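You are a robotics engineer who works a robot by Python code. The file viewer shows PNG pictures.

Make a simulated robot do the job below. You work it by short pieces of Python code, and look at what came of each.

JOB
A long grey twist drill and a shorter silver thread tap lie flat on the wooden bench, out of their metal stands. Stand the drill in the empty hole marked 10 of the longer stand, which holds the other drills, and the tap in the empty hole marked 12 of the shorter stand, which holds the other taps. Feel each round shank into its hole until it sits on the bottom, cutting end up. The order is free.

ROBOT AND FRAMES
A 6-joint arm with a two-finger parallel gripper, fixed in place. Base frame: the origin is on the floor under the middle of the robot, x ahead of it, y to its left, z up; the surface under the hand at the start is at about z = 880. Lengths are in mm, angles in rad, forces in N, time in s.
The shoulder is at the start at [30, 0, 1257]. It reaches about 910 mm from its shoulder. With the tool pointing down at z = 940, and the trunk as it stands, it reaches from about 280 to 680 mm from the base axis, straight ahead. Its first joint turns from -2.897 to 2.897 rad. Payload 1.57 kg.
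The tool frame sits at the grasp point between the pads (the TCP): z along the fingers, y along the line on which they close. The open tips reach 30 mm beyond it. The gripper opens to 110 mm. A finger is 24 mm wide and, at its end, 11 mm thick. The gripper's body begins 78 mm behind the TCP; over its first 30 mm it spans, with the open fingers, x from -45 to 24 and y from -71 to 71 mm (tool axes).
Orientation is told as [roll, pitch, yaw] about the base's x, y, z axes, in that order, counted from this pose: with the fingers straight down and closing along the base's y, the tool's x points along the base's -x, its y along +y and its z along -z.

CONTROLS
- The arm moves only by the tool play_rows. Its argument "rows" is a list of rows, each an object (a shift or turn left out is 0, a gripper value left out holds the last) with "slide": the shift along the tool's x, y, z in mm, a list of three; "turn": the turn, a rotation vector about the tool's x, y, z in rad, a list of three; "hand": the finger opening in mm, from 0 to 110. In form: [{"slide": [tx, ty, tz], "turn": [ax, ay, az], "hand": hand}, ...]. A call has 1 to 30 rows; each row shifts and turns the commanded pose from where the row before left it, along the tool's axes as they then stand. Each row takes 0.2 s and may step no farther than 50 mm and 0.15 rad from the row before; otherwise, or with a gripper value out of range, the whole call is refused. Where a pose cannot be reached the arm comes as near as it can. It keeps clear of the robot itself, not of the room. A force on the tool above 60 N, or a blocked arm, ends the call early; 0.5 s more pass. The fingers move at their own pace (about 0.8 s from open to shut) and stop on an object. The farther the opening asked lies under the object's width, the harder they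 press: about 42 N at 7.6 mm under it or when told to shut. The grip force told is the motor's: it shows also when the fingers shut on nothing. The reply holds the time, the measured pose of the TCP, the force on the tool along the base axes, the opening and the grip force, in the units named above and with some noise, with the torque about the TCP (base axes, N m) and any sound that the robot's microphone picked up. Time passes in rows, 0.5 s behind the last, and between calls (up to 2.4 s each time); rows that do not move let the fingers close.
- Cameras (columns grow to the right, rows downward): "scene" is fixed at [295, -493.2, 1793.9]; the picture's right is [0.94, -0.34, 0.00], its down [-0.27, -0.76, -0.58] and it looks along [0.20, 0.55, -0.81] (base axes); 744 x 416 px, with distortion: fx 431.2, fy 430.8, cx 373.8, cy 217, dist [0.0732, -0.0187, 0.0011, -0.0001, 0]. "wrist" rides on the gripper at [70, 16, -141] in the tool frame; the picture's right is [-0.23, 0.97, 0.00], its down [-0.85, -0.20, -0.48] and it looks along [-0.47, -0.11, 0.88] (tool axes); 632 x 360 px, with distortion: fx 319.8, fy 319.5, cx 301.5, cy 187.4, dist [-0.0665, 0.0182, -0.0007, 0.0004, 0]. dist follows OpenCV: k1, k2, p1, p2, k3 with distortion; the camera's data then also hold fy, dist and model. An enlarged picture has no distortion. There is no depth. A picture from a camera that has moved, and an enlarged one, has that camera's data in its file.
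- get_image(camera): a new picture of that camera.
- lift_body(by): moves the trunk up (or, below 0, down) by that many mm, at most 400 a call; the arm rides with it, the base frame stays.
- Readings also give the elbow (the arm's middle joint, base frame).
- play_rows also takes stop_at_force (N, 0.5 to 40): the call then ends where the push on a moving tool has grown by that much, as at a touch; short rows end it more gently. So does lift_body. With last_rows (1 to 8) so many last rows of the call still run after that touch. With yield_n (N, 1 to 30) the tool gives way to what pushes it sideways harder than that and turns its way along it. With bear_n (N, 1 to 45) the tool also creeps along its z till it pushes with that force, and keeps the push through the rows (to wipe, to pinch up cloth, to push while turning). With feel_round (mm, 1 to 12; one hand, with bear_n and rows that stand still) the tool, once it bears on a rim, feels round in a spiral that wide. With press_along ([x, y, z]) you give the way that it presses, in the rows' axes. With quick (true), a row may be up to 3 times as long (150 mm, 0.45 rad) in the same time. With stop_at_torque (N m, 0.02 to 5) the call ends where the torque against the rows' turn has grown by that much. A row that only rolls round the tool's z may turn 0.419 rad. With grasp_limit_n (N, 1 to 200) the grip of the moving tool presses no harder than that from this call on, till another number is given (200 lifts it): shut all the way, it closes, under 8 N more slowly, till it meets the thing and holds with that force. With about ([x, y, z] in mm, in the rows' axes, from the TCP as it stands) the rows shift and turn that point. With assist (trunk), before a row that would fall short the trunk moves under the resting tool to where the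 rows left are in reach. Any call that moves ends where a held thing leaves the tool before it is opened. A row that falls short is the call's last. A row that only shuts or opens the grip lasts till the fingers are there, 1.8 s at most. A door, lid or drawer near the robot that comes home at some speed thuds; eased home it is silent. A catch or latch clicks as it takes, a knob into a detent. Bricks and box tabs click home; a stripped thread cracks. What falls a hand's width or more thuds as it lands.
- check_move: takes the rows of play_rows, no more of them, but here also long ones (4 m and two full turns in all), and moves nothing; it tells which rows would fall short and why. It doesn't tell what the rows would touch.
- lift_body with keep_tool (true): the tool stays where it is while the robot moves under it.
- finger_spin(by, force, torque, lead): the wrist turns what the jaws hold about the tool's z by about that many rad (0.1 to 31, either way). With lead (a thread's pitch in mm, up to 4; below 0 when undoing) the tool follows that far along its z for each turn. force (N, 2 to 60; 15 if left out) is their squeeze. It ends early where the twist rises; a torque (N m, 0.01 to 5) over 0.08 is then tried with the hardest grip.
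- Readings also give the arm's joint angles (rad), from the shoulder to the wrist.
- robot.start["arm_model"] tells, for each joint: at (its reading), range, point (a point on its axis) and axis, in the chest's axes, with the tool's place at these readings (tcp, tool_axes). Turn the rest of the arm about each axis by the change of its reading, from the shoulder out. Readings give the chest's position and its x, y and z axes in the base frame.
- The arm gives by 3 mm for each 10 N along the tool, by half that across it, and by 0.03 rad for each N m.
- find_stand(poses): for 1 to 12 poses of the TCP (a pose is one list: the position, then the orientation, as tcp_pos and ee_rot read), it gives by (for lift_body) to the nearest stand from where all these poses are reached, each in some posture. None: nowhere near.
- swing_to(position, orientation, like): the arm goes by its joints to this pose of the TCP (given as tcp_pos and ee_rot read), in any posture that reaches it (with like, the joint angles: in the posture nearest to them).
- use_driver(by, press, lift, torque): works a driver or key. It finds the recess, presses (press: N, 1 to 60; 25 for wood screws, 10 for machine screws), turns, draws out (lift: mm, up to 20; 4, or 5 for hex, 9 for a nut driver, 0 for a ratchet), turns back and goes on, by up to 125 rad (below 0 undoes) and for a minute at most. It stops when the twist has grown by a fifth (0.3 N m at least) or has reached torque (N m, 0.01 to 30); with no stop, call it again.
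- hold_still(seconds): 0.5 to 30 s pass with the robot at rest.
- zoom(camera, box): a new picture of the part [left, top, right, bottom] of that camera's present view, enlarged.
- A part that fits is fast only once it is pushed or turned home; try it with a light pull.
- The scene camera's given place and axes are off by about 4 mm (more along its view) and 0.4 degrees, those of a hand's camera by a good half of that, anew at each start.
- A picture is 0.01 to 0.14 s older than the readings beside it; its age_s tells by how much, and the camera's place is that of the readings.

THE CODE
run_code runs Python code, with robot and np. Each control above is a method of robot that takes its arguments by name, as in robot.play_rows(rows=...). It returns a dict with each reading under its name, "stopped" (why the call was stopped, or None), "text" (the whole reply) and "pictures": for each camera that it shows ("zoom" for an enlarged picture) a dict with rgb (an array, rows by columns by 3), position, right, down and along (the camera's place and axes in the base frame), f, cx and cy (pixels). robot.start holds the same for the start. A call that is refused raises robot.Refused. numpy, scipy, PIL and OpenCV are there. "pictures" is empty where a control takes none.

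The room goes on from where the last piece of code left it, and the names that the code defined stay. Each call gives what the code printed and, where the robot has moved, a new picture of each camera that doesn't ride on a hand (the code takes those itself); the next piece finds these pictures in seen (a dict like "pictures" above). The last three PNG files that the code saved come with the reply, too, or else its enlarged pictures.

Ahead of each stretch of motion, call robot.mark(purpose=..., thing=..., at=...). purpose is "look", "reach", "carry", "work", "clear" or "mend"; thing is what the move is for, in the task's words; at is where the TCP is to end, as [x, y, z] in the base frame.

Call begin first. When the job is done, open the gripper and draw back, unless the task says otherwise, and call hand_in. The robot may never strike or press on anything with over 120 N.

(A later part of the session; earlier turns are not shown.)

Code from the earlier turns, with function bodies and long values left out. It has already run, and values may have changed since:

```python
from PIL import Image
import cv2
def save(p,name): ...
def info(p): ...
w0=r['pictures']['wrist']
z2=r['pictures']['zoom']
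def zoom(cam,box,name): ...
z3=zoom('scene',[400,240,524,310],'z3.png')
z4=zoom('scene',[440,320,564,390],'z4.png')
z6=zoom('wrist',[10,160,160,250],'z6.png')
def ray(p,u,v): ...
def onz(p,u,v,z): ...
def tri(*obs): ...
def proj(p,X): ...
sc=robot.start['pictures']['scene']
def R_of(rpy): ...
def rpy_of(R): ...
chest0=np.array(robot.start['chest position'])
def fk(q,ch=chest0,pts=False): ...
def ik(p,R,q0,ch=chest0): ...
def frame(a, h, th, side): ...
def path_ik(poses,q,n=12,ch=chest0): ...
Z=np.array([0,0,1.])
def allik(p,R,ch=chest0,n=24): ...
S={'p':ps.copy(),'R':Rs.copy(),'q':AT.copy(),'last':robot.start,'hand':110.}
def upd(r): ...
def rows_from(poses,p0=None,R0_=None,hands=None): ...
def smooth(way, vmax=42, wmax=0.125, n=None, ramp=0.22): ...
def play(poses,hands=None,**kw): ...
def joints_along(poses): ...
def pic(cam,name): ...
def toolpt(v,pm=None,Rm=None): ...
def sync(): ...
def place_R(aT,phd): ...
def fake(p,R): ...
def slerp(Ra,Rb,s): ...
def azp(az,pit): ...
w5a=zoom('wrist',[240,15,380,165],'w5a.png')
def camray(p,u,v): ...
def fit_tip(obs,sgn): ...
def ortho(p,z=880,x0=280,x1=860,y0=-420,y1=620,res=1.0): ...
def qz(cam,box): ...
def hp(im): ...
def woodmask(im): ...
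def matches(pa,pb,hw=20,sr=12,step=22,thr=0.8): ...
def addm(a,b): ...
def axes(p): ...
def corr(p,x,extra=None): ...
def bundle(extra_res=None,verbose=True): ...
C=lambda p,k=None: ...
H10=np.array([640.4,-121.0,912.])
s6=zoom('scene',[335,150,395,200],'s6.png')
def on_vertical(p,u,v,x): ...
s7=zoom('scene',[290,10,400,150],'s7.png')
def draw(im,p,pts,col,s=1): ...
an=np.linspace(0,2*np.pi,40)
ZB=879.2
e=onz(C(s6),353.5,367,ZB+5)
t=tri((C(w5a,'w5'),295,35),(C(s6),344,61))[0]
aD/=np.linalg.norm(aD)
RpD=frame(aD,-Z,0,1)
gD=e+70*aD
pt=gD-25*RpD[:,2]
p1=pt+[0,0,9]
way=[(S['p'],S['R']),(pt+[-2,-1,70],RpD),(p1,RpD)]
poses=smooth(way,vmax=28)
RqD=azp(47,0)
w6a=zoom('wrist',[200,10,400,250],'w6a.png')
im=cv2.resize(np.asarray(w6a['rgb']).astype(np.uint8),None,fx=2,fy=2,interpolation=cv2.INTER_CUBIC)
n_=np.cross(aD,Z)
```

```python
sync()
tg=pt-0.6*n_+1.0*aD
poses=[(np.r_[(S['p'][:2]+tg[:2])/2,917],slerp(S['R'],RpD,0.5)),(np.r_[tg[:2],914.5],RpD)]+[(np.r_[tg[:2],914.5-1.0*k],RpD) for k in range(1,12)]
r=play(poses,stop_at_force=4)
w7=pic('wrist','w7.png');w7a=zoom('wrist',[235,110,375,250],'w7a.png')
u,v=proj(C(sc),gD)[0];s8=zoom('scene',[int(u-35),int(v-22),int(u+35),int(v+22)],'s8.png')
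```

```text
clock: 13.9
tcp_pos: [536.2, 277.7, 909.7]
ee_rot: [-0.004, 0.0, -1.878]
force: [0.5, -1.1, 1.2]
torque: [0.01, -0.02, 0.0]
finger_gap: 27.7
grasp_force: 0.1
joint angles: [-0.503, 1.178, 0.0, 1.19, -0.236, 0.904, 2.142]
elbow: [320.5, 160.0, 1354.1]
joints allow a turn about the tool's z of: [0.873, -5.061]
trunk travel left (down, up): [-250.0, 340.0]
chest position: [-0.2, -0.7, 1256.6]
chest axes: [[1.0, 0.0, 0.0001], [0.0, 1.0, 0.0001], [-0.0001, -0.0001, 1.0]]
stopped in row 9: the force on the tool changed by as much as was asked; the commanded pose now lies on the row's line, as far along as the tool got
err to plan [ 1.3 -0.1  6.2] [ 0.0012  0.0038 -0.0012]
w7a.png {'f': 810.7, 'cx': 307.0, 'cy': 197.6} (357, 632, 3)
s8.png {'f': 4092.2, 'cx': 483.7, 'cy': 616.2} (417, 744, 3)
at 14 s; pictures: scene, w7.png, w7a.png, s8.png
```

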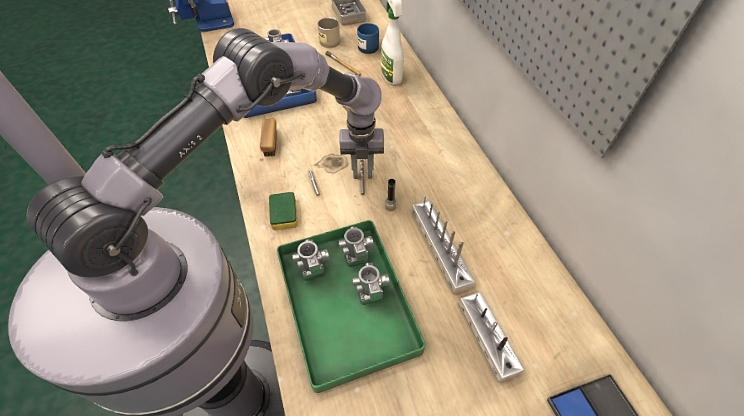

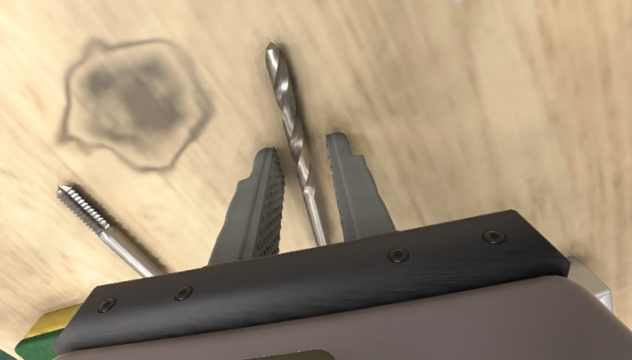

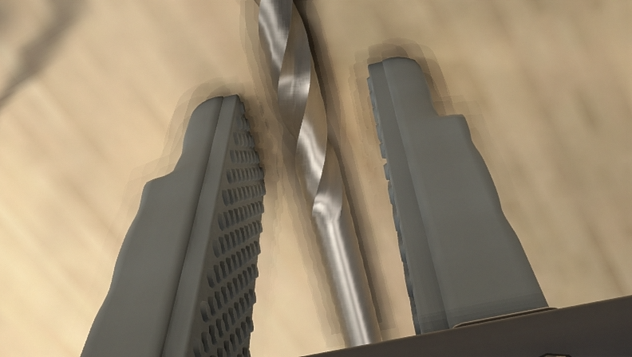

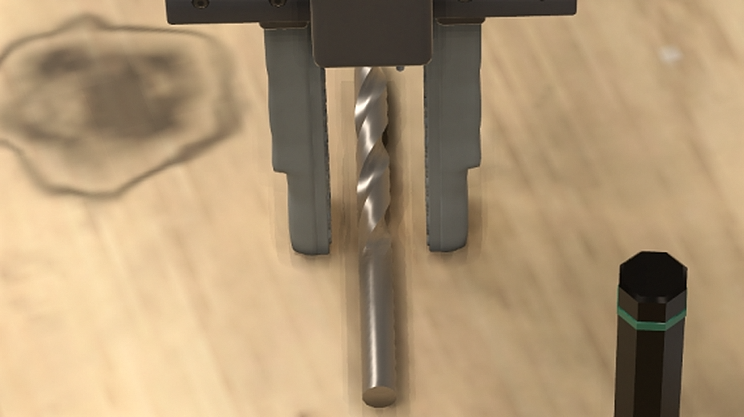

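```python
r=robot.play_rows(rows=[{'hand':0}],grasp_limit_n=25);upd(r);print(r['text'])
GD=dict(p=S['pm'].copy(),R=S['Rm'].copy())
BOX=[245,25,345,200]
c0=zoom('wrist',[240,30,340,100],'c0.png');d0=qz('wrist',[255,120,360,245])
u,v=proj(C(sc),gD)[0];SB=[int(u-35),int(v-24),int(u+35),int(v+20)];e0=qz('scene',SB)
sync()
r=play([(S['p']+[0,0,h],S['R']) for h in (2,6,10)])
c1=qz('wrist',[240,30,340,100]);d1=qz('wrist',[255,120,360,245]);e1=qz('scene',SB)
def side(ps_,name): Image.fromarray(np.hstack([np.asarray(p['rgb']).astype(np.uint8) for p in ps_])).save(name)
side([c0,c1],'c.png');side([d0,d1],'d.png');side([e0,e1],'e.png')
```

```text
clock: 15.3
tcp_pos: [536.2, 277.7, 909.7]
ee_rot: [-0.004, -0.002, -1.878]
force: [-0.3, 0.1, -0.5]
mean force: [0.07, 0.08, 0.0]
torque: [0.0, 0.0, 0.01]
finger_gap: 9.0
grasp_force: 28.5
joint angles: [-0.503, 1.178, 0.0, 1.19, -0.237, 0.904, 2.142]
elbow: [320.5, 160.0, 1354.1]
joints allow a turn about the tool's z of: [0.873, -5.061]
trunk travel left (down, up): [-250.0, 340.0]
chest position: [0.0, -0.6, 1256.7]
chest axes: [[1.0, 0.0, 0.0], [0.0, 1.0, 0.0], [0.0, 0.0, 1.0]]
c0.png {'f': 1581.4, 'cx': 374.1, 'cy': 792.1} (357, 632, 3)
clock: 16.2
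tcp_pos: [537.5, 277.5, 919.4]
ee_rot: [-0.004, -0.002, -1.878]
force: [0.2, 0.0, 0.2]
torque: [0.01, 0.02, -0.01]
finger_gap: 9.0
grasp_force: 28.6
joint angles: [-0.501, 1.161, 0.0, 1.196, -0.241, 0.92, 2.135]
elbow: [318.0, 158.3, 1359.0]
joints allow a turn about the tool's z of: [0.873, -5.061]
trunk travel left (down, up): [-250.0, 340.0]
chest position: [0.0, -0.5, 1256.7]
chest axes: [[1.0, 0.0, 0.0], [0.0, 1.0, -0.0001], [0.0, 0.0001, 1.0]]
err to plan [ 1.3 -0.2 -0.3] [0. 0. 0.]
at 16 s; pictures: scene, c.png, d.png, e.png
```

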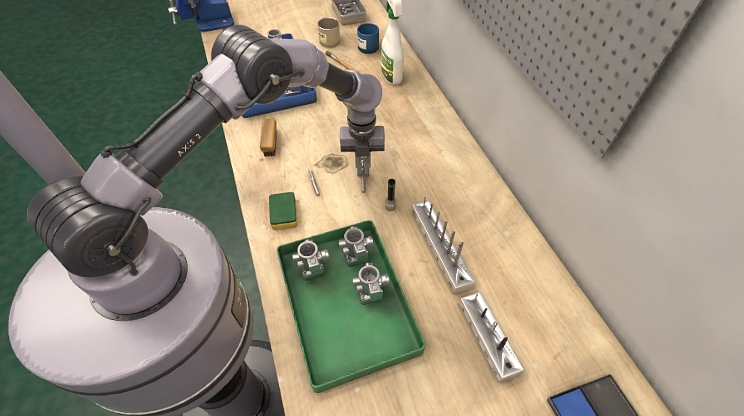

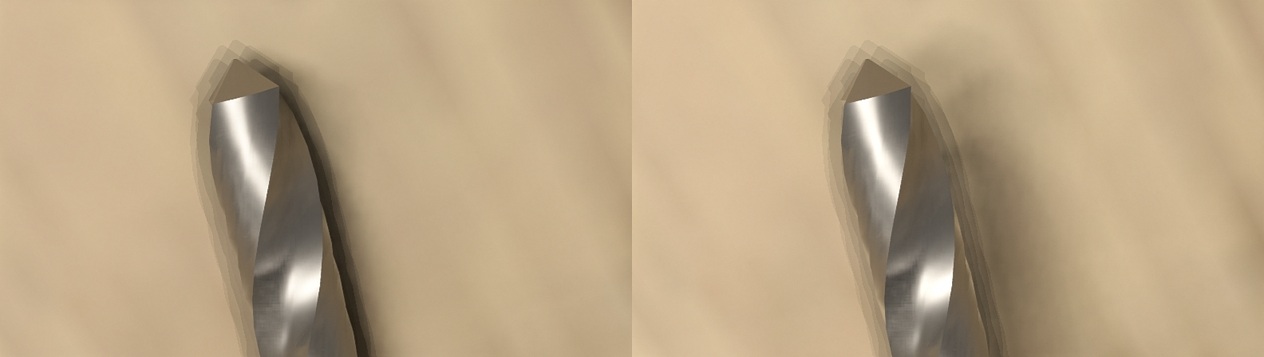

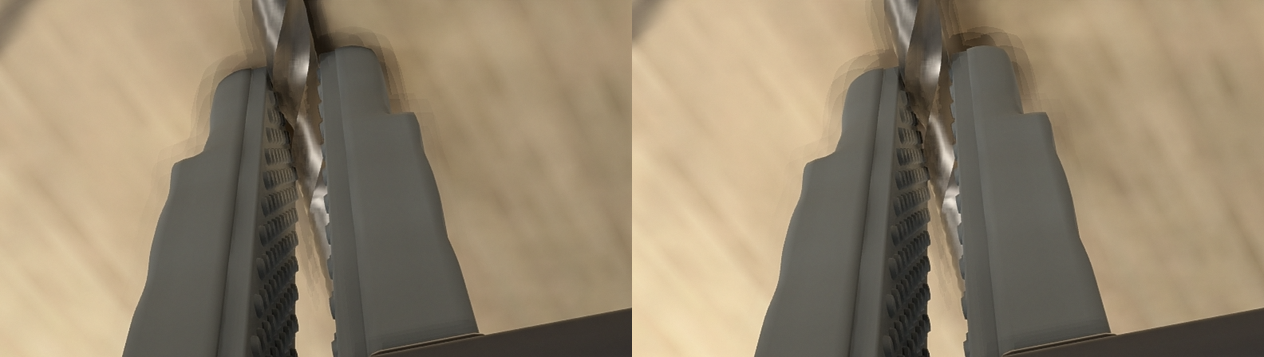

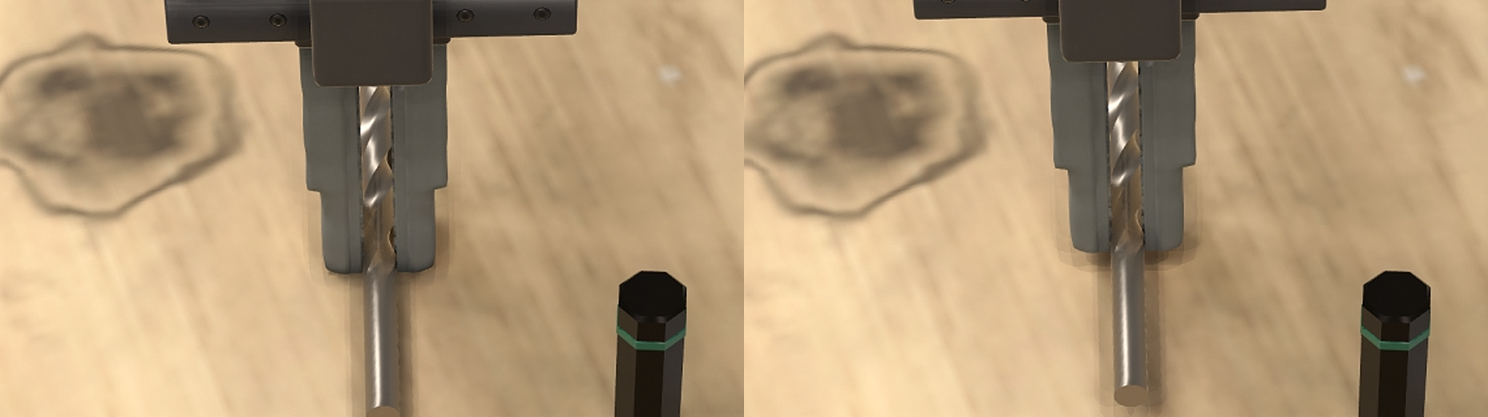

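```python
r=robot.hold_still(seconds=2);upd(r);print(r['text'])
c2=qz('wrist',[240,30,340,100]);d2=qz('wrist',[255,120,360,245]);e2=qz('scene',SB)
def shift(pa,pb,box,sr=10):
    l,t,r_,b=box;A=cv2.cvtColor(np.asarray(pa['rgb']).astype(np.uint8),cv2.COLOR_RGB2GRAY).astype(np.float32);B=cv2.cvtColor(np.asarray(pb['rgb']).astype(np.uint8),cv2.COLOR_RGB2GRAY).astype(np.float32)
    B=cv2.copyMakeBorder(B,sr,sr,sr,sr,cv2.BORDER_REPLICATE)
    c=cv2.matchTemplate(B[t:b+2*sr,l:r_+2*sr],A[t:b,l:r_],cv2.TM_CCOEFF_NORMED);a,b_=np.unravel_index(c.argmax(),c.shape)
    if min(a,b_)==0 or max(a,b_)==2*sr: return ('edge',b_-sr,a-sr)
    return (round(float(b_-sr+0.5*(c[a,b_-1]-c[a,b_+1])/(c[a,b_-1]-2*c[a,b_]+c[a,b_+1])),2),round(float(a-sr+0.5*(c[a-1,b_]-c[a+1,b_])/(c[a-1,b_]-2*c[a,b_]+c[a+1,b_])),2),round(float(c.max()),3))
print('tip',shift(c0,c1,(215,80,280,160)),shift(c1,c2,(215,80,280,160)))
print('mid',shift(d0,d1,(300,130,325,220)),shift(d1,d2,(300,130,325,220)))
print('scene end',shift(e1,e2,(365,375,410,412)),'finger',shift(e1,e2,(320,225,365,262)))
side([d1,d2],'d.png');side([e1,e2],'e.png')
```

```text
clock: 18.2
tcp_pos: [537.6, 277.6, 919.3]
ee_rot: [-0.004, -0.002, -1.878]
force: [-0.1, -0.3, -0.8]
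mean force: [-0.14, -0.08, -0.71]
torque: [-0.05, -0.03, -0.02]
finger_gap: 9.0
grasp_force: 28.1
joint angles: [-0.501, 1.161, 0.0, 1.196, -0.241, 0.92, 2.135]
elbow: [318.2, 158.0, 1362.9]
trunk travel left (down, up): [-250.0, 340.0]
chest position: [0.0, -0.6, 1256.7]
chest axes: [[1.0, 0.0, 0.0], [0.0, 1.0, 0.0], [0.0, 0.0, 1.0]]
tip (-0.13, 0.04, 0.995) (-0.11, 0.03, 1.0)
mid (-0.04, 0.01, 0.998) (-0.02, 0.01, 1.0)
scene end (0.31, 0.16, 0.991) finger (0.22, -0.1, 0.997)
at 18 s; pictures: scene, d.png, e.png
```

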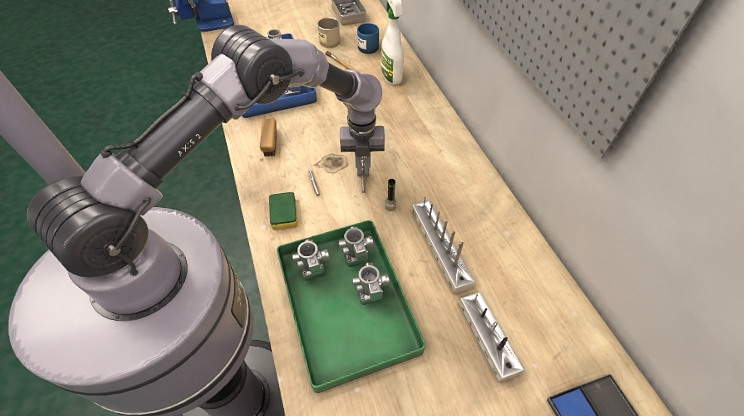

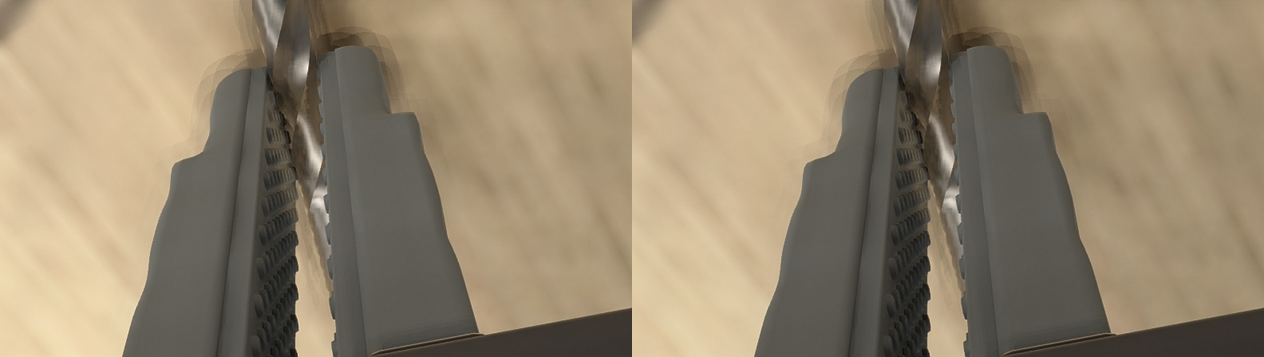

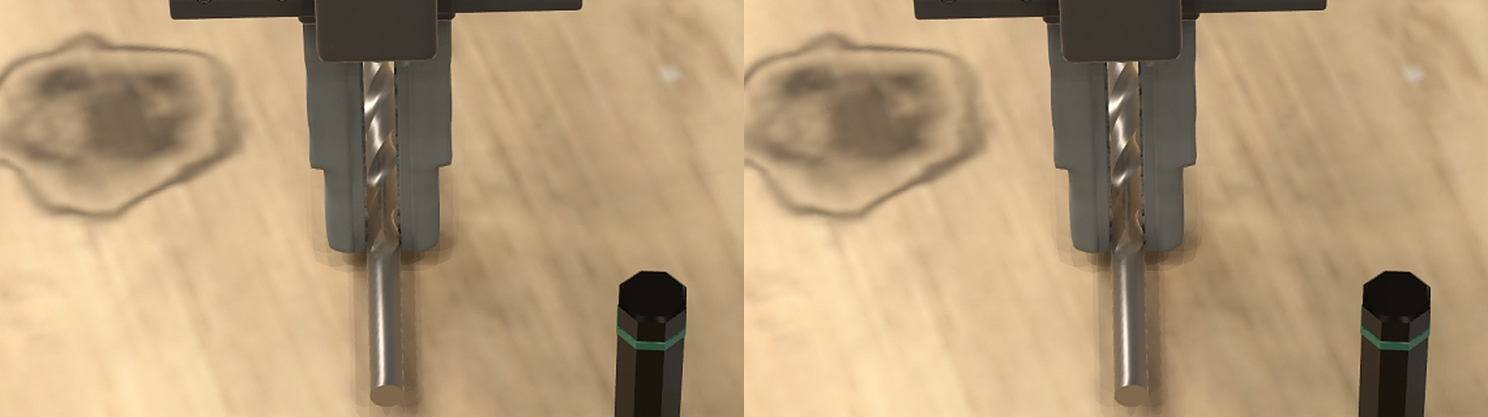

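```python
sync()
aT=GD['R'].T@aD;aT[1]=0;aT/=np.linalg.norm(aT)
endT=GD['R'].T@(np.r_[e[:2],GD['p'][2]-25]-GD['p']);print('end in tool',endT,'axis',aT);endT[1]=0
print('end projected',proj(C(e2),toolpt(endT)),'seen (386,395)')
print('tip projected',proj(C(c2),toolpt(endT+136*aT)),'seen (235,59)')
RqD=place_R(aT,46)
hov=H10+[0,0,15]-RqD@endT;print(hov)
Ra=S['R'];hq=RqD[:,2]
way=[(S['p'],Ra),(S['p']+[-2,-3,45],Ra),(np.array([530,190,1045.]),slerp(Ra,RqD,0.22)),(np.array([535,20,1085.]),slerp(Ra,RqD,0.6)),(np.array([565,-115,1065.]),slerp(Ra,RqD,0.88)),(hov+[-10,-6,24],RqD),(hov,RqD)]
poses=smooth(way,vmax=30,wmax=0.085,ramp=0.18);J=joints_along(poses)
for k,(p,R) in enumerate(poses):
    print(k,p.round(),'end',(p+R@endT).round(),'tip',(p+R@(endT+136*aT)).round(),'wrist',(p-243*R[:,2]).round(),J[k].round(2))
print(len(poses))
if len(poses)<=30: print(robot.check_move(rows=rows_from(poses))['text'])
```

```text
end in tool [-71.26825354  -0.44831977  25.14458113] axis [ 0.99999801  0.         -0.00199516]
end projected [[384.84298937 393.07885359]] seen (386,395)
tip projected [[232.15479378  56.47859731]] seen (235,59)
[ 623.03191541 -138.98517808  998.31827907]
0 [537. 278. 922.] end [516. 210. 897.] tip [557. 339. 897.] wrist [ 539.  278. 1165.] [-0.5   1.15  1.19 -0.24  0.93  2.13  0.  ]
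1 [537. 277. 931.] end [515. 209. 906.] tip [557. 339. 906.] wrist [ 538.  278. 1174.] [-0.5   1.13  1.21 -0.25  0.94  2.13  0.  ]
2 [536. 276. 947.] end [515. 209. 922.] tip [556. 338. 922.] wrist [ 538.  277. 1190.] [-0.5   1.1   1.22 -0.25  0.96  2.12  0.  ]
3 [535. 274. 967.] end [514. 206. 941.] tip [555. 336. 943.] wrist [ 535.  272. 1210.] [-0.5   1.05  1.26 -0.25  0.97  2.11  0.  ]
4 [534. 264. 989.] end [512. 199. 958.] tip [556. 327. 969.] wrist [ 524.  247. 1231.] [-0.46  0.95  1.39 -0.15  0.85  2.09  0.  ]
5 [ 532.  244. 1010.] end [511. 182. 974.] tip [556. 308. 996.] wrist [ 512.  211. 1250.] [-0.41  0.85  1.53 -0.03  0.73  2.02  0.  ]
6 [ 531.  221. 1028.] end [510. 161. 987.] tip [ 556.  285. 1019.] wrist [ 501.  172. 1264.] [-0.35  0.77  1.65  0.12  0.64  1.89  0.  ]
7 [ 530.  197. 1042.] end [510. 140. 996.] tip [ 557.  261. 1039.] wrist [ 489.  132. 1273.] [-0.28  0.7   1.76  0.32  0.56  1.7   0.  ]
8 [ 530.  175. 1051.] end [ 511.  122. 1000.] tip [ 558.  238. 1053.] wrist [ 478.   95. 1275.] [-0.21  0.66  1.84  0.56  0.52  1.45  0.  ]
9 [ 530.  153. 1059.] end [ 512.  104. 1004.] tip [ 559.  216. 1067.] wrist [ 467.   59. 1274.] [-0.14  0.63  1.91  0.81  0.52  1.16  0.  ]
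10 [ 531.  130. 1067.] end [ 514.   86. 1008.] tip [ 560.  192. 1080.] wrist [ 457.   23. 1272.] [-0.05  0.61  1.96  1.02  0.56  0.89  0.  ]
11 [ 531.  107. 1073.] end [ 516.   68. 1011.] tip [ 561.  167. 1092.] wrist [ 447.  -13. 1267.] [0.03 0.6  2.   1.16 0.63 0.66 0.  ]
12 [ 532.   84. 1079.] end [ 519.   49. 1013.] tip [ 562.  141. 1103.] wrist [ 438.  -48. 1260.] [0.11 0.6  2.03 1.24 0.73 0.48 0.  ]
13 [ 533.   60. 1082.] end [ 522.   30. 1014.] tip [ 563.  115. 1112.] wrist [ 429.  -82. 1250.] [0.2  0.62 2.04 1.28 0.84 0.34 0.  ]
14 [ 534.   36. 1085.] end [ 526.   11. 1014.] tip [ 564.   89. 1119.] wrist [ 421. -115. 1237.] [0.28 0.65 2.04 1.29 0.95 0.22 0.  ]
15 [ 535.   12. 1085.] end [ 530.   -8. 1012.] tip [ 565.   61. 1124.] wrist [ 413. -147. 1222.] [0.36 0.7  2.03 1.27 1.07 0.12 0.  ]
16 [ 538.  -14. 1084.] end [ 535.  -29. 1010.] tip [ 567.   31. 1127.] wrist [ 407. -180. 1204.] [0.44 0.75 1.99 1.23 1.18 0.04 0.  ]
17 [ 542.  -42. 1081.] end [ 542.  -52. 1006.] tip [ 570.    0. 1129.] wrist [ 404. -213. 1184.] [ 0.52  0.82  1.93  1.18  1.3  -0.02  0.  ]
18 [ 548.  -69. 1077.] end [ 551.  -73. 1002.] tip [ 574.  -31. 1129.] wrist [ 402. -244. 1162.] [ 0.58  0.9   1.86  1.13  1.42 -0.06  0.  ]
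19 [ 555.  -93. 1072.] end [562. -92. 997.] tip [ 580.  -60. 1127.] wrist [ 403. -271. 1138.] [ 0.63  0.98  1.77  1.09  1.53 -0.09  0.  ]
20 [ 564. -113. 1066.] end [ 573. -107.  991.] tip [ 587.  -84. 1124.] wrist [ 406. -291. 1113.] [ 0.66  1.07  1.68  1.07  1.63 -0.12  0.  ]
21 [ 580. -130. 1054.] end [ 593. -119.  980.] tip [ 601. -105. 1115.] wrist [ 417. -308. 1083.] [ 0.67  1.17  1.55  1.06  1.72 -0.12  0.  ]
22 [ 599. -141. 1038.] end [ 614. -126.  966.] tip [ 618. -120. 1101.] wrist [ 433. -318. 1052.] [ 0.67  1.28  1.4   1.07  1.79 -0.11  0.  ]
23 [ 613. -145. 1023.] end [ 630. -127.  951.] tip [ 630. -127. 1087.] wrist [ 444. -320. 1023.] [ 0.66  1.38  1.28  1.09  1.84 -0.1   0.  ]
24 [ 619. -143. 1009.] end [ 637. -125.  938.] tip [ 637. -125. 1074.] wrist [ 451. -318. 1010.] [ 0.65  1.42  1.23  1.1   1.83 -0.09  0.  ]
25 [ 622. -140. 1001.] end [ 640. -122.  930.] tip [ 640. -122. 1066.] wrist [ 453. -315. 1002.] [ 0.64  1.45  1.2   1.11  1.82 -0.08  0.  ]
26 [ 623. -139.  998.] end [ 640. -121.  927.] tip [ 640. -121. 1063.] wrist [ 454. -314.  999.] [ 0.64  1.45  1.19  1.11  1.82 -0.08  0.  ]
27
every row is in reach
at 18 s; pictures: scene
```

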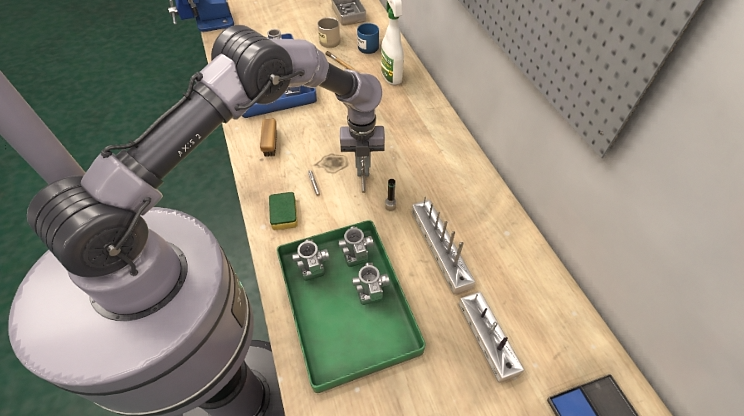

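```python
robot.mark(purpose='carry',thing='twist drill',at=[float(v) for v in hov-[0,0,39]])
r=play(poses)
w8=pic('wrist','w8.png')
c3=qz('wrist',[240,30,340,100]);d3=qz('wrist',[255,120,360,245])
print('tip',shift(c2,c3,(215,80,280,160)),'mid',shift(d2,d3,(300,130,325,220)))
u,v=proj(C(sc),H10+[0,0,70])[0];s9=zoom('scene',[int(u-70),int(v-42),int(u+70),int(v+36)],'s9.png')
side([d2,d3],'d.png')
```

```text
clock: 24.1
tcp_pos: [622.8, -137.7, 1000.0]
ee_rot: [1.685, 1.566, -0.652]
force: [1.4, 0.7, -0.8]
torque: [-0.05, -0.02, 0.02]
finger_gap: 9.0
grasp_force: 28.6
joint angles: [0.634, 1.454, 0.0, 1.192, 1.112, 1.826, -0.087]
elbow: [309.5, -204.8, 1261.8]
joints allow a turn about the tool's z of: [2.967, -2.793]
trunk travel left (down, up): [-250.0, 340.0]
chest position: [0.0, -0.6, 1256.7]
chest axes: [[1.0, 0.0, 0.0], [0.0, 1.0, 0.0], [0.0, 0.0, 1.0]]
err to plan [-0.2  1.3  1.7] [-0.0015 -0.0052  0.0017]
tip ('edge', np.int64(-4), np.int64(10)) mid ('edge', np.int64(10), np.int64(-10))
s9.png {'f': 2306.7, 'cx': -122.2, 'cy': -15.6} (417, 744, 3)
at 24 s; pictures: scene, w8.png, s9.png, d.png
```

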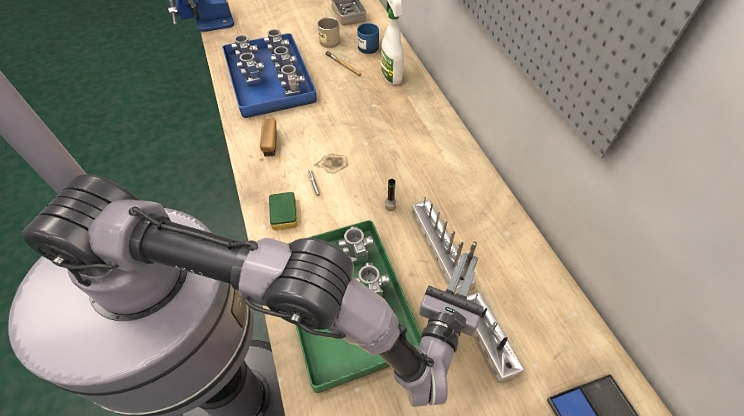

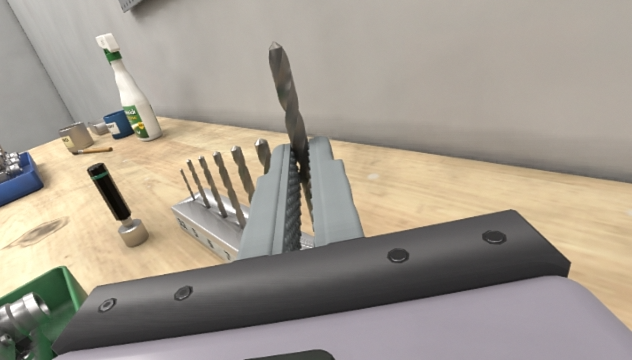

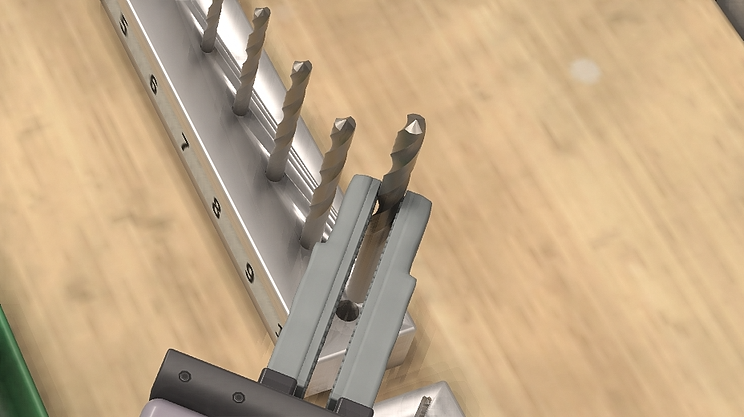

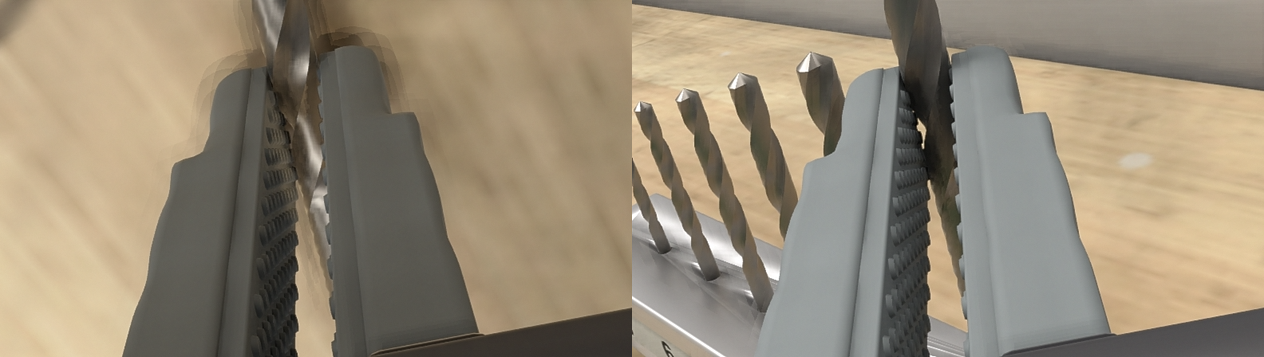

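```python
def overlay(p,items,name,s=2):
    im=cv2.resize(np.asarray(p['rgb']).astype(np.uint8),None,fx=s,fy=s,interpolation=cv2.INTER_CUBIC)
    for pts,col in items: draw(im,C(p),pts,col,s)
    Image.fromarray(im).save(name)
def circ(c,r_,ax=Z):
    a=np.cross(ax,[0.3,0.5,0.1]);a/=np.linalg.norm(a);b=np.cross(ax,a);return [c+r_*(np.cos(t)*a+np.sin(t)*b) for t in an]
u,v=proj(C(sc),H10+[0,0,75])[0];s10=qz('scene',[int(u-40),int(v-27),int(u+40),int(v+25)])
aw=S['Rm']@aT;ew=toolpt(endT);print(aw,ew)
overlay(s10,[(circ(H10,5.3),(255,0,0)),(circ(ew,5,aw),(0,255,0)),(circ(ew+133*aw,5,aw),(0,255,0)),(circ(ew+136*aw,0.3,aw),(0,255,255))],'s10.png')
side([c2,c3],'c.png')
save(s10,'s10raw.png')
```

```text
[-0.00519589  0.00147268  0.99998542] [ 640.50705387 -119.78950754  928.74630939]
at 24 s; pictures: s10.png, c.png, s10raw.png
```

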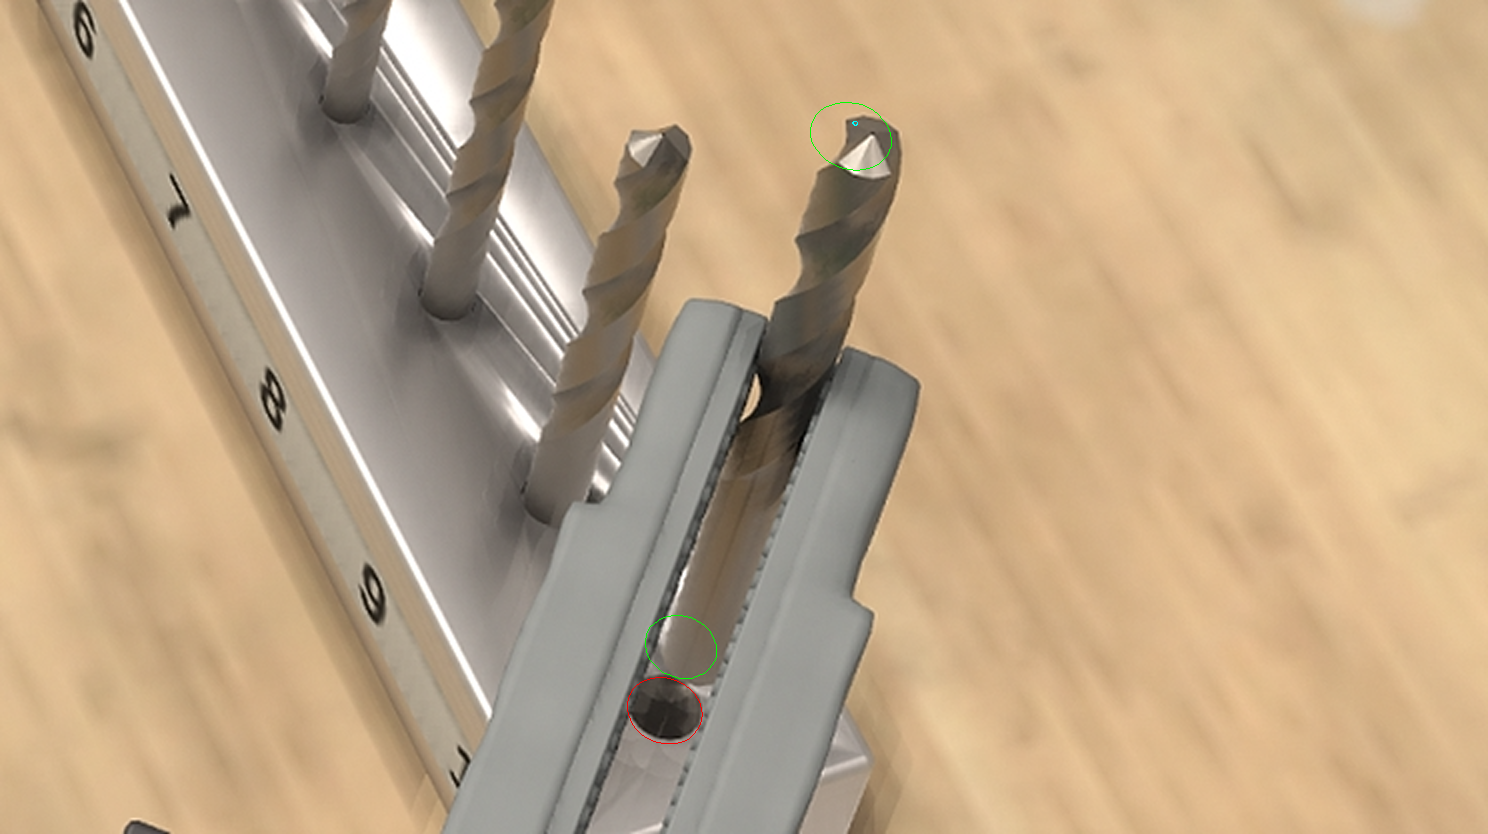

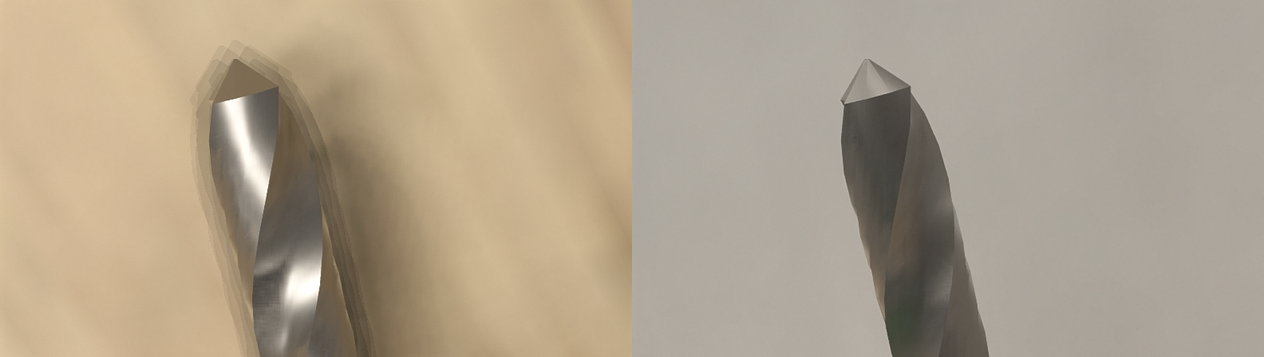

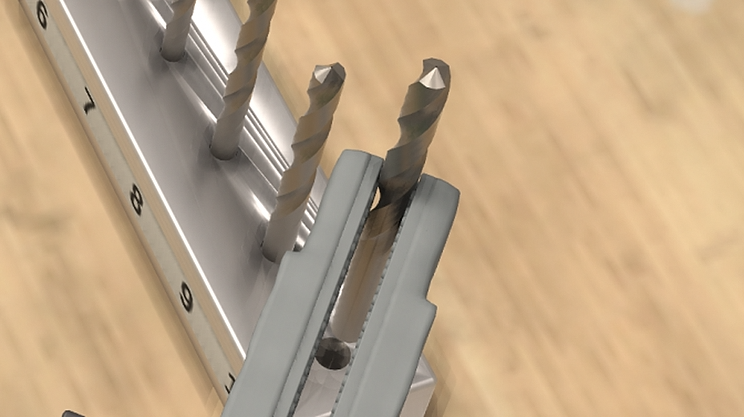

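```python
u,v=proj(C(sc),H10+[0,0,15])[0];s11=qz('scene',[int(u-18),int(v-11),int(u+18),int(v+9)])
overlay(s11,[(circ(H10,5.3),(255,0,0)),(circ(ew,5,aw),(0,255,0))],'s11.png')
tipw=onz(C(s10),(872-.5)/2,(133-.5)/2,(ew+136*aw)[2]);print('tip seen - model',(tipw-(ew+136*aw)).round(2))
print(proj(C(s11),[H10,ew])*2+.5, s11['f'])
save(s11,'s11raw.png')
```

```text
tip seen - model [ 1.3  -2.09  0.  ]
[[740.82726255 552.08064002]
 [772.27431656 428.79697791]] 6686.0
at 24 s; pictures: s11.png, s11raw.png
```

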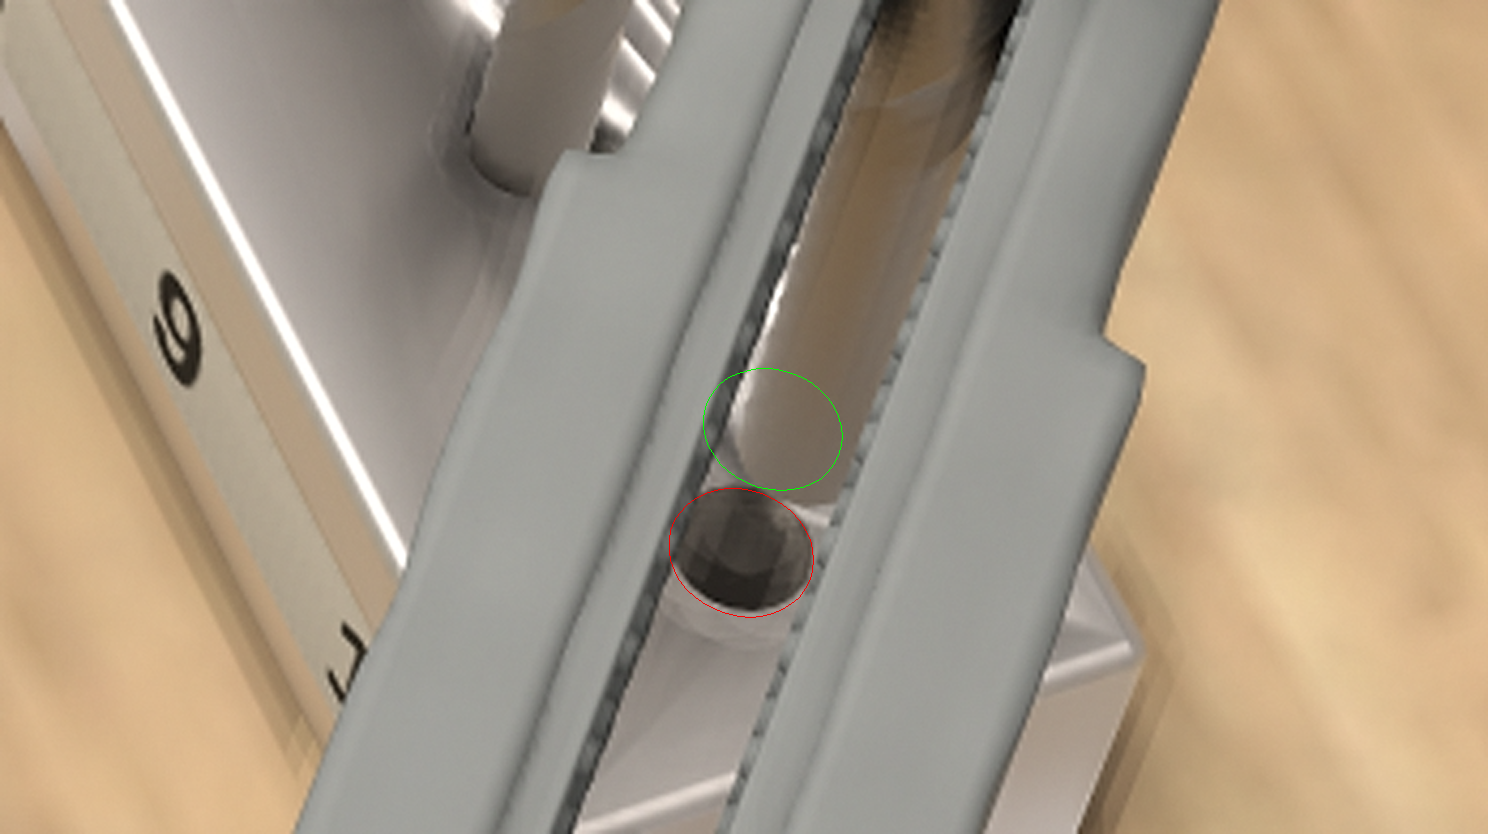

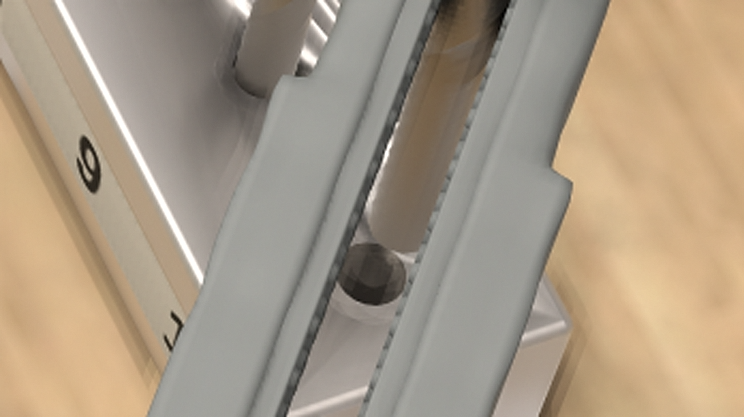

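```python
es=onz(C(s11),(806-.5)/2,(445-.5)/2,ew[2]);hs=onz(C(s11),(742-.5)/2,(548-.5)/2,912.);print(es,hs,es-ew)
off=np.r_[(es-ew)[:2],0]   # seen minus model
sync()
tgt=hs+[0,0,3]-off-RqD@endT
poses=smooth([(S['p'],S['R']),(tgt,RqD)],n=4)
r=play(poses)
def look(H,name,hw=18):
    u,v=proj(C(sc),H+[0,0,12])[0];p=qz('scene',[int(u-hw),int(v-11),int(u+hw),int(v+9)])
    aw=S['Rm']@aT;ew=toolpt(endT)+off;print('end',ew.round(2),'axis',aw.round(4))
    overlay(p,[(circ(H,RB+.3),(255,0,0)),(circ(ew,RB,aw),(0,255,0))],name+'.png');save(p,name+'raw.png');return p
RB=5
s12=look(hs,'s12')
```

```text
[ 642.21695359 -121.80634615  928.74630939] [ 640.63182223 -120.72551085  912.        ] [ 1.70989972 -2.01683861 -0.        ]
clock: 25.2
tcp_pos: [620.9, -137.3, 985.6]
ee_rot: [-0.756, 1.565, -3.09]
force: [0.0, -0.8, -1.1]
torque: [-0.01, 0.01, -0.02]
finger_gap: 9.0
grasp_force: 28.6
joint angles: [0.635, 1.487, 0.0, 1.162, 1.11, 1.822, -0.082]
elbow: [308.6, -205.7, 1249.7]
joints allow a turn about the tool's z of: [2.967, -2.793]
trunk travel left (down, up): [-250.0, 340.0]
chest position: [0.0, -0.6, 1256.7]
chest axes: [[1.0, 0.0, 0.0], [0.0, 1.0, 0.0], [0.0, 0.0, 1.0]]
err to plan [-0.7 -0.6 -0.7] [0.0012 0.0044 0.0047]
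end [ 639.58 -121.17  914.23] axis [ 0.0044 -0.0011  1.    ]
at 25 s; pictures: scene, s12.png, s12raw.png
```

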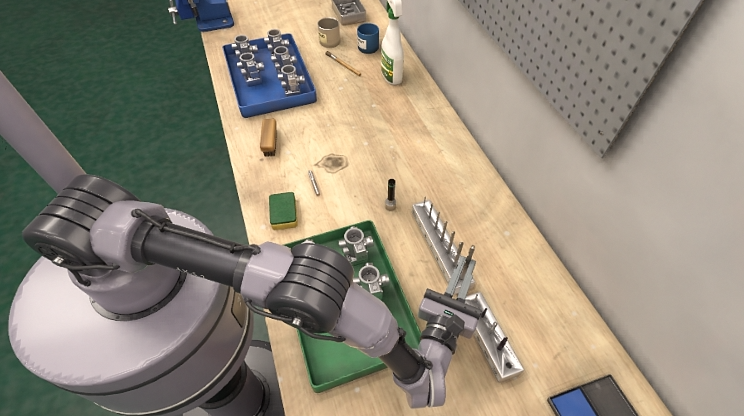

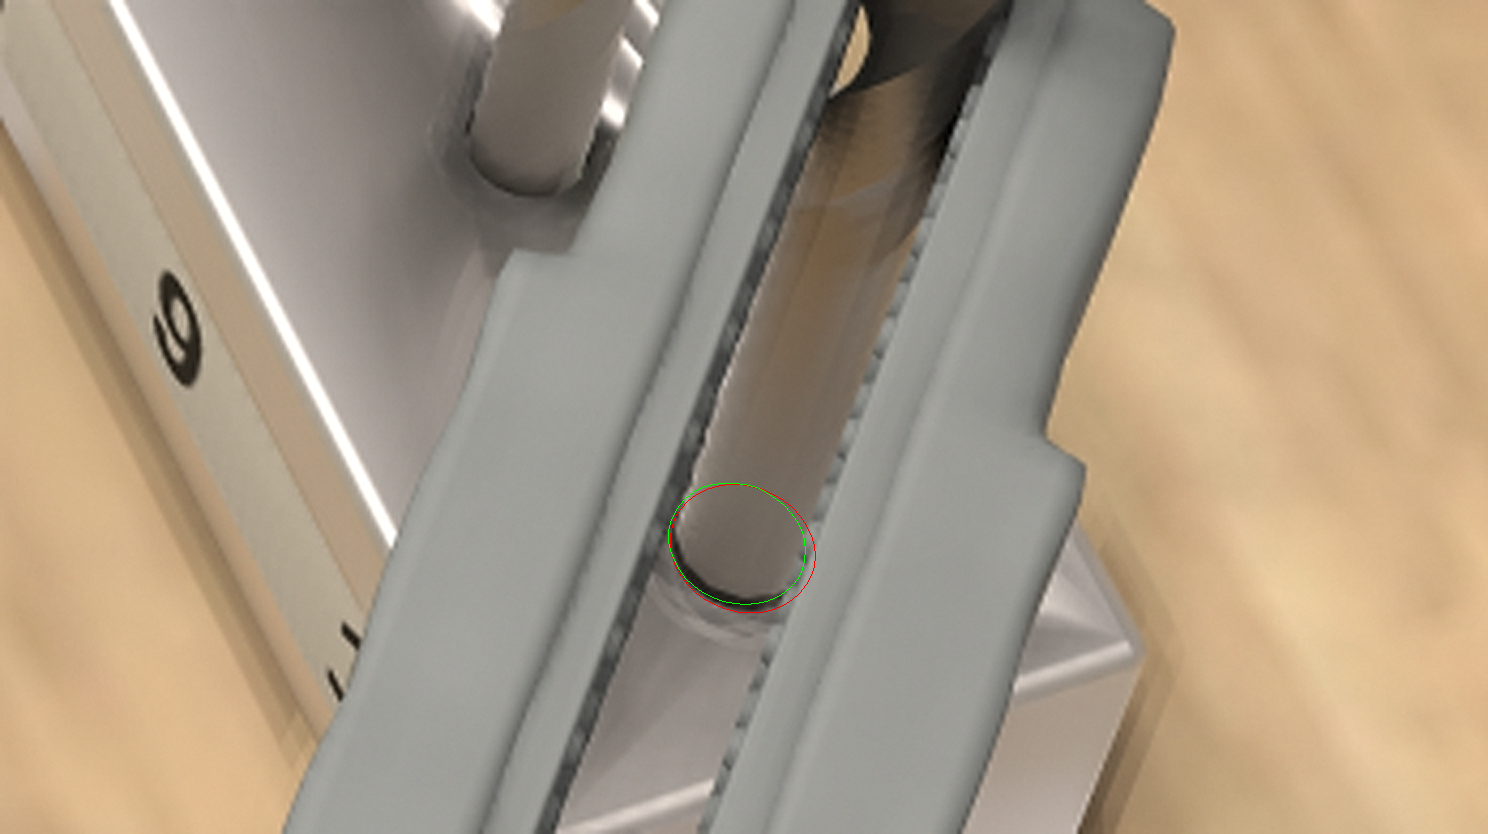

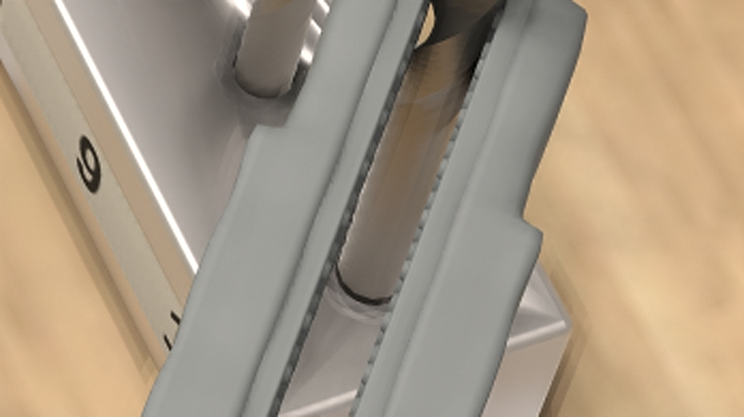

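```python
robot.mark(purpose='work',thing='twist drill',at=[float(v) for v in S['pm']-[0,0,26]])
pa=S['Rm'].T@(-Z)
r=robot.play_rows(rows=[{'slide':[0,0,0]}]*5,bear_n=8,feel_round=3,press_along=[float(v) for v in pa]);upd(r);sync();print(r['text'])
s13=look(hs,'s13',hw=30)
c4=qz('wrist',[240,30,340,100]);side([c3,c4],'c.png');print(shift(c3,c4,(205,50,290,160),sr=30))
```

```text
clock: 33.2
tcp_pos: [620.2, -137.6, 959.3]
ee_rot: [-2.896, 1.562, 1.035]
force: [-1.7, 1.7, -0.1]
mean force: [0.45, 0.09, 4.13]
torque: [-0.01, 0.12, 0.07]
finger_gap: 9.0
grasp_force: 28.4
joint angles: [0.639, 1.567, 0.0, 1.096, 1.127, 1.829, -0.101]
elbow: [304.1, -205.4, 1220.8]
joints allow a turn about the tool's z of: [2.967, -2.793]
the tool went since the first touch: [-1.9, -0.6, -24.6]
trunk travel left (down, up): [-250.0, 340.0]
chest position: [-0.3, -0.5, 1256.6]
chest axes: [[1.0, 0.0, 0.0002], [0.0, 1.0, -0.0001], [-0.0002, 0.0001, 1.0]]
stopped in row 5: it sank and bears again, or is held from two sides; the commanded pose is now the measured one
end [ 639.94 -121.23  888.25] axis [-0.0059 -0.009   0.9999]
(-1.05, 0.2, 0.98)
at 33 s; pictures: scene, s13.png, s13raw.png, c.png
```

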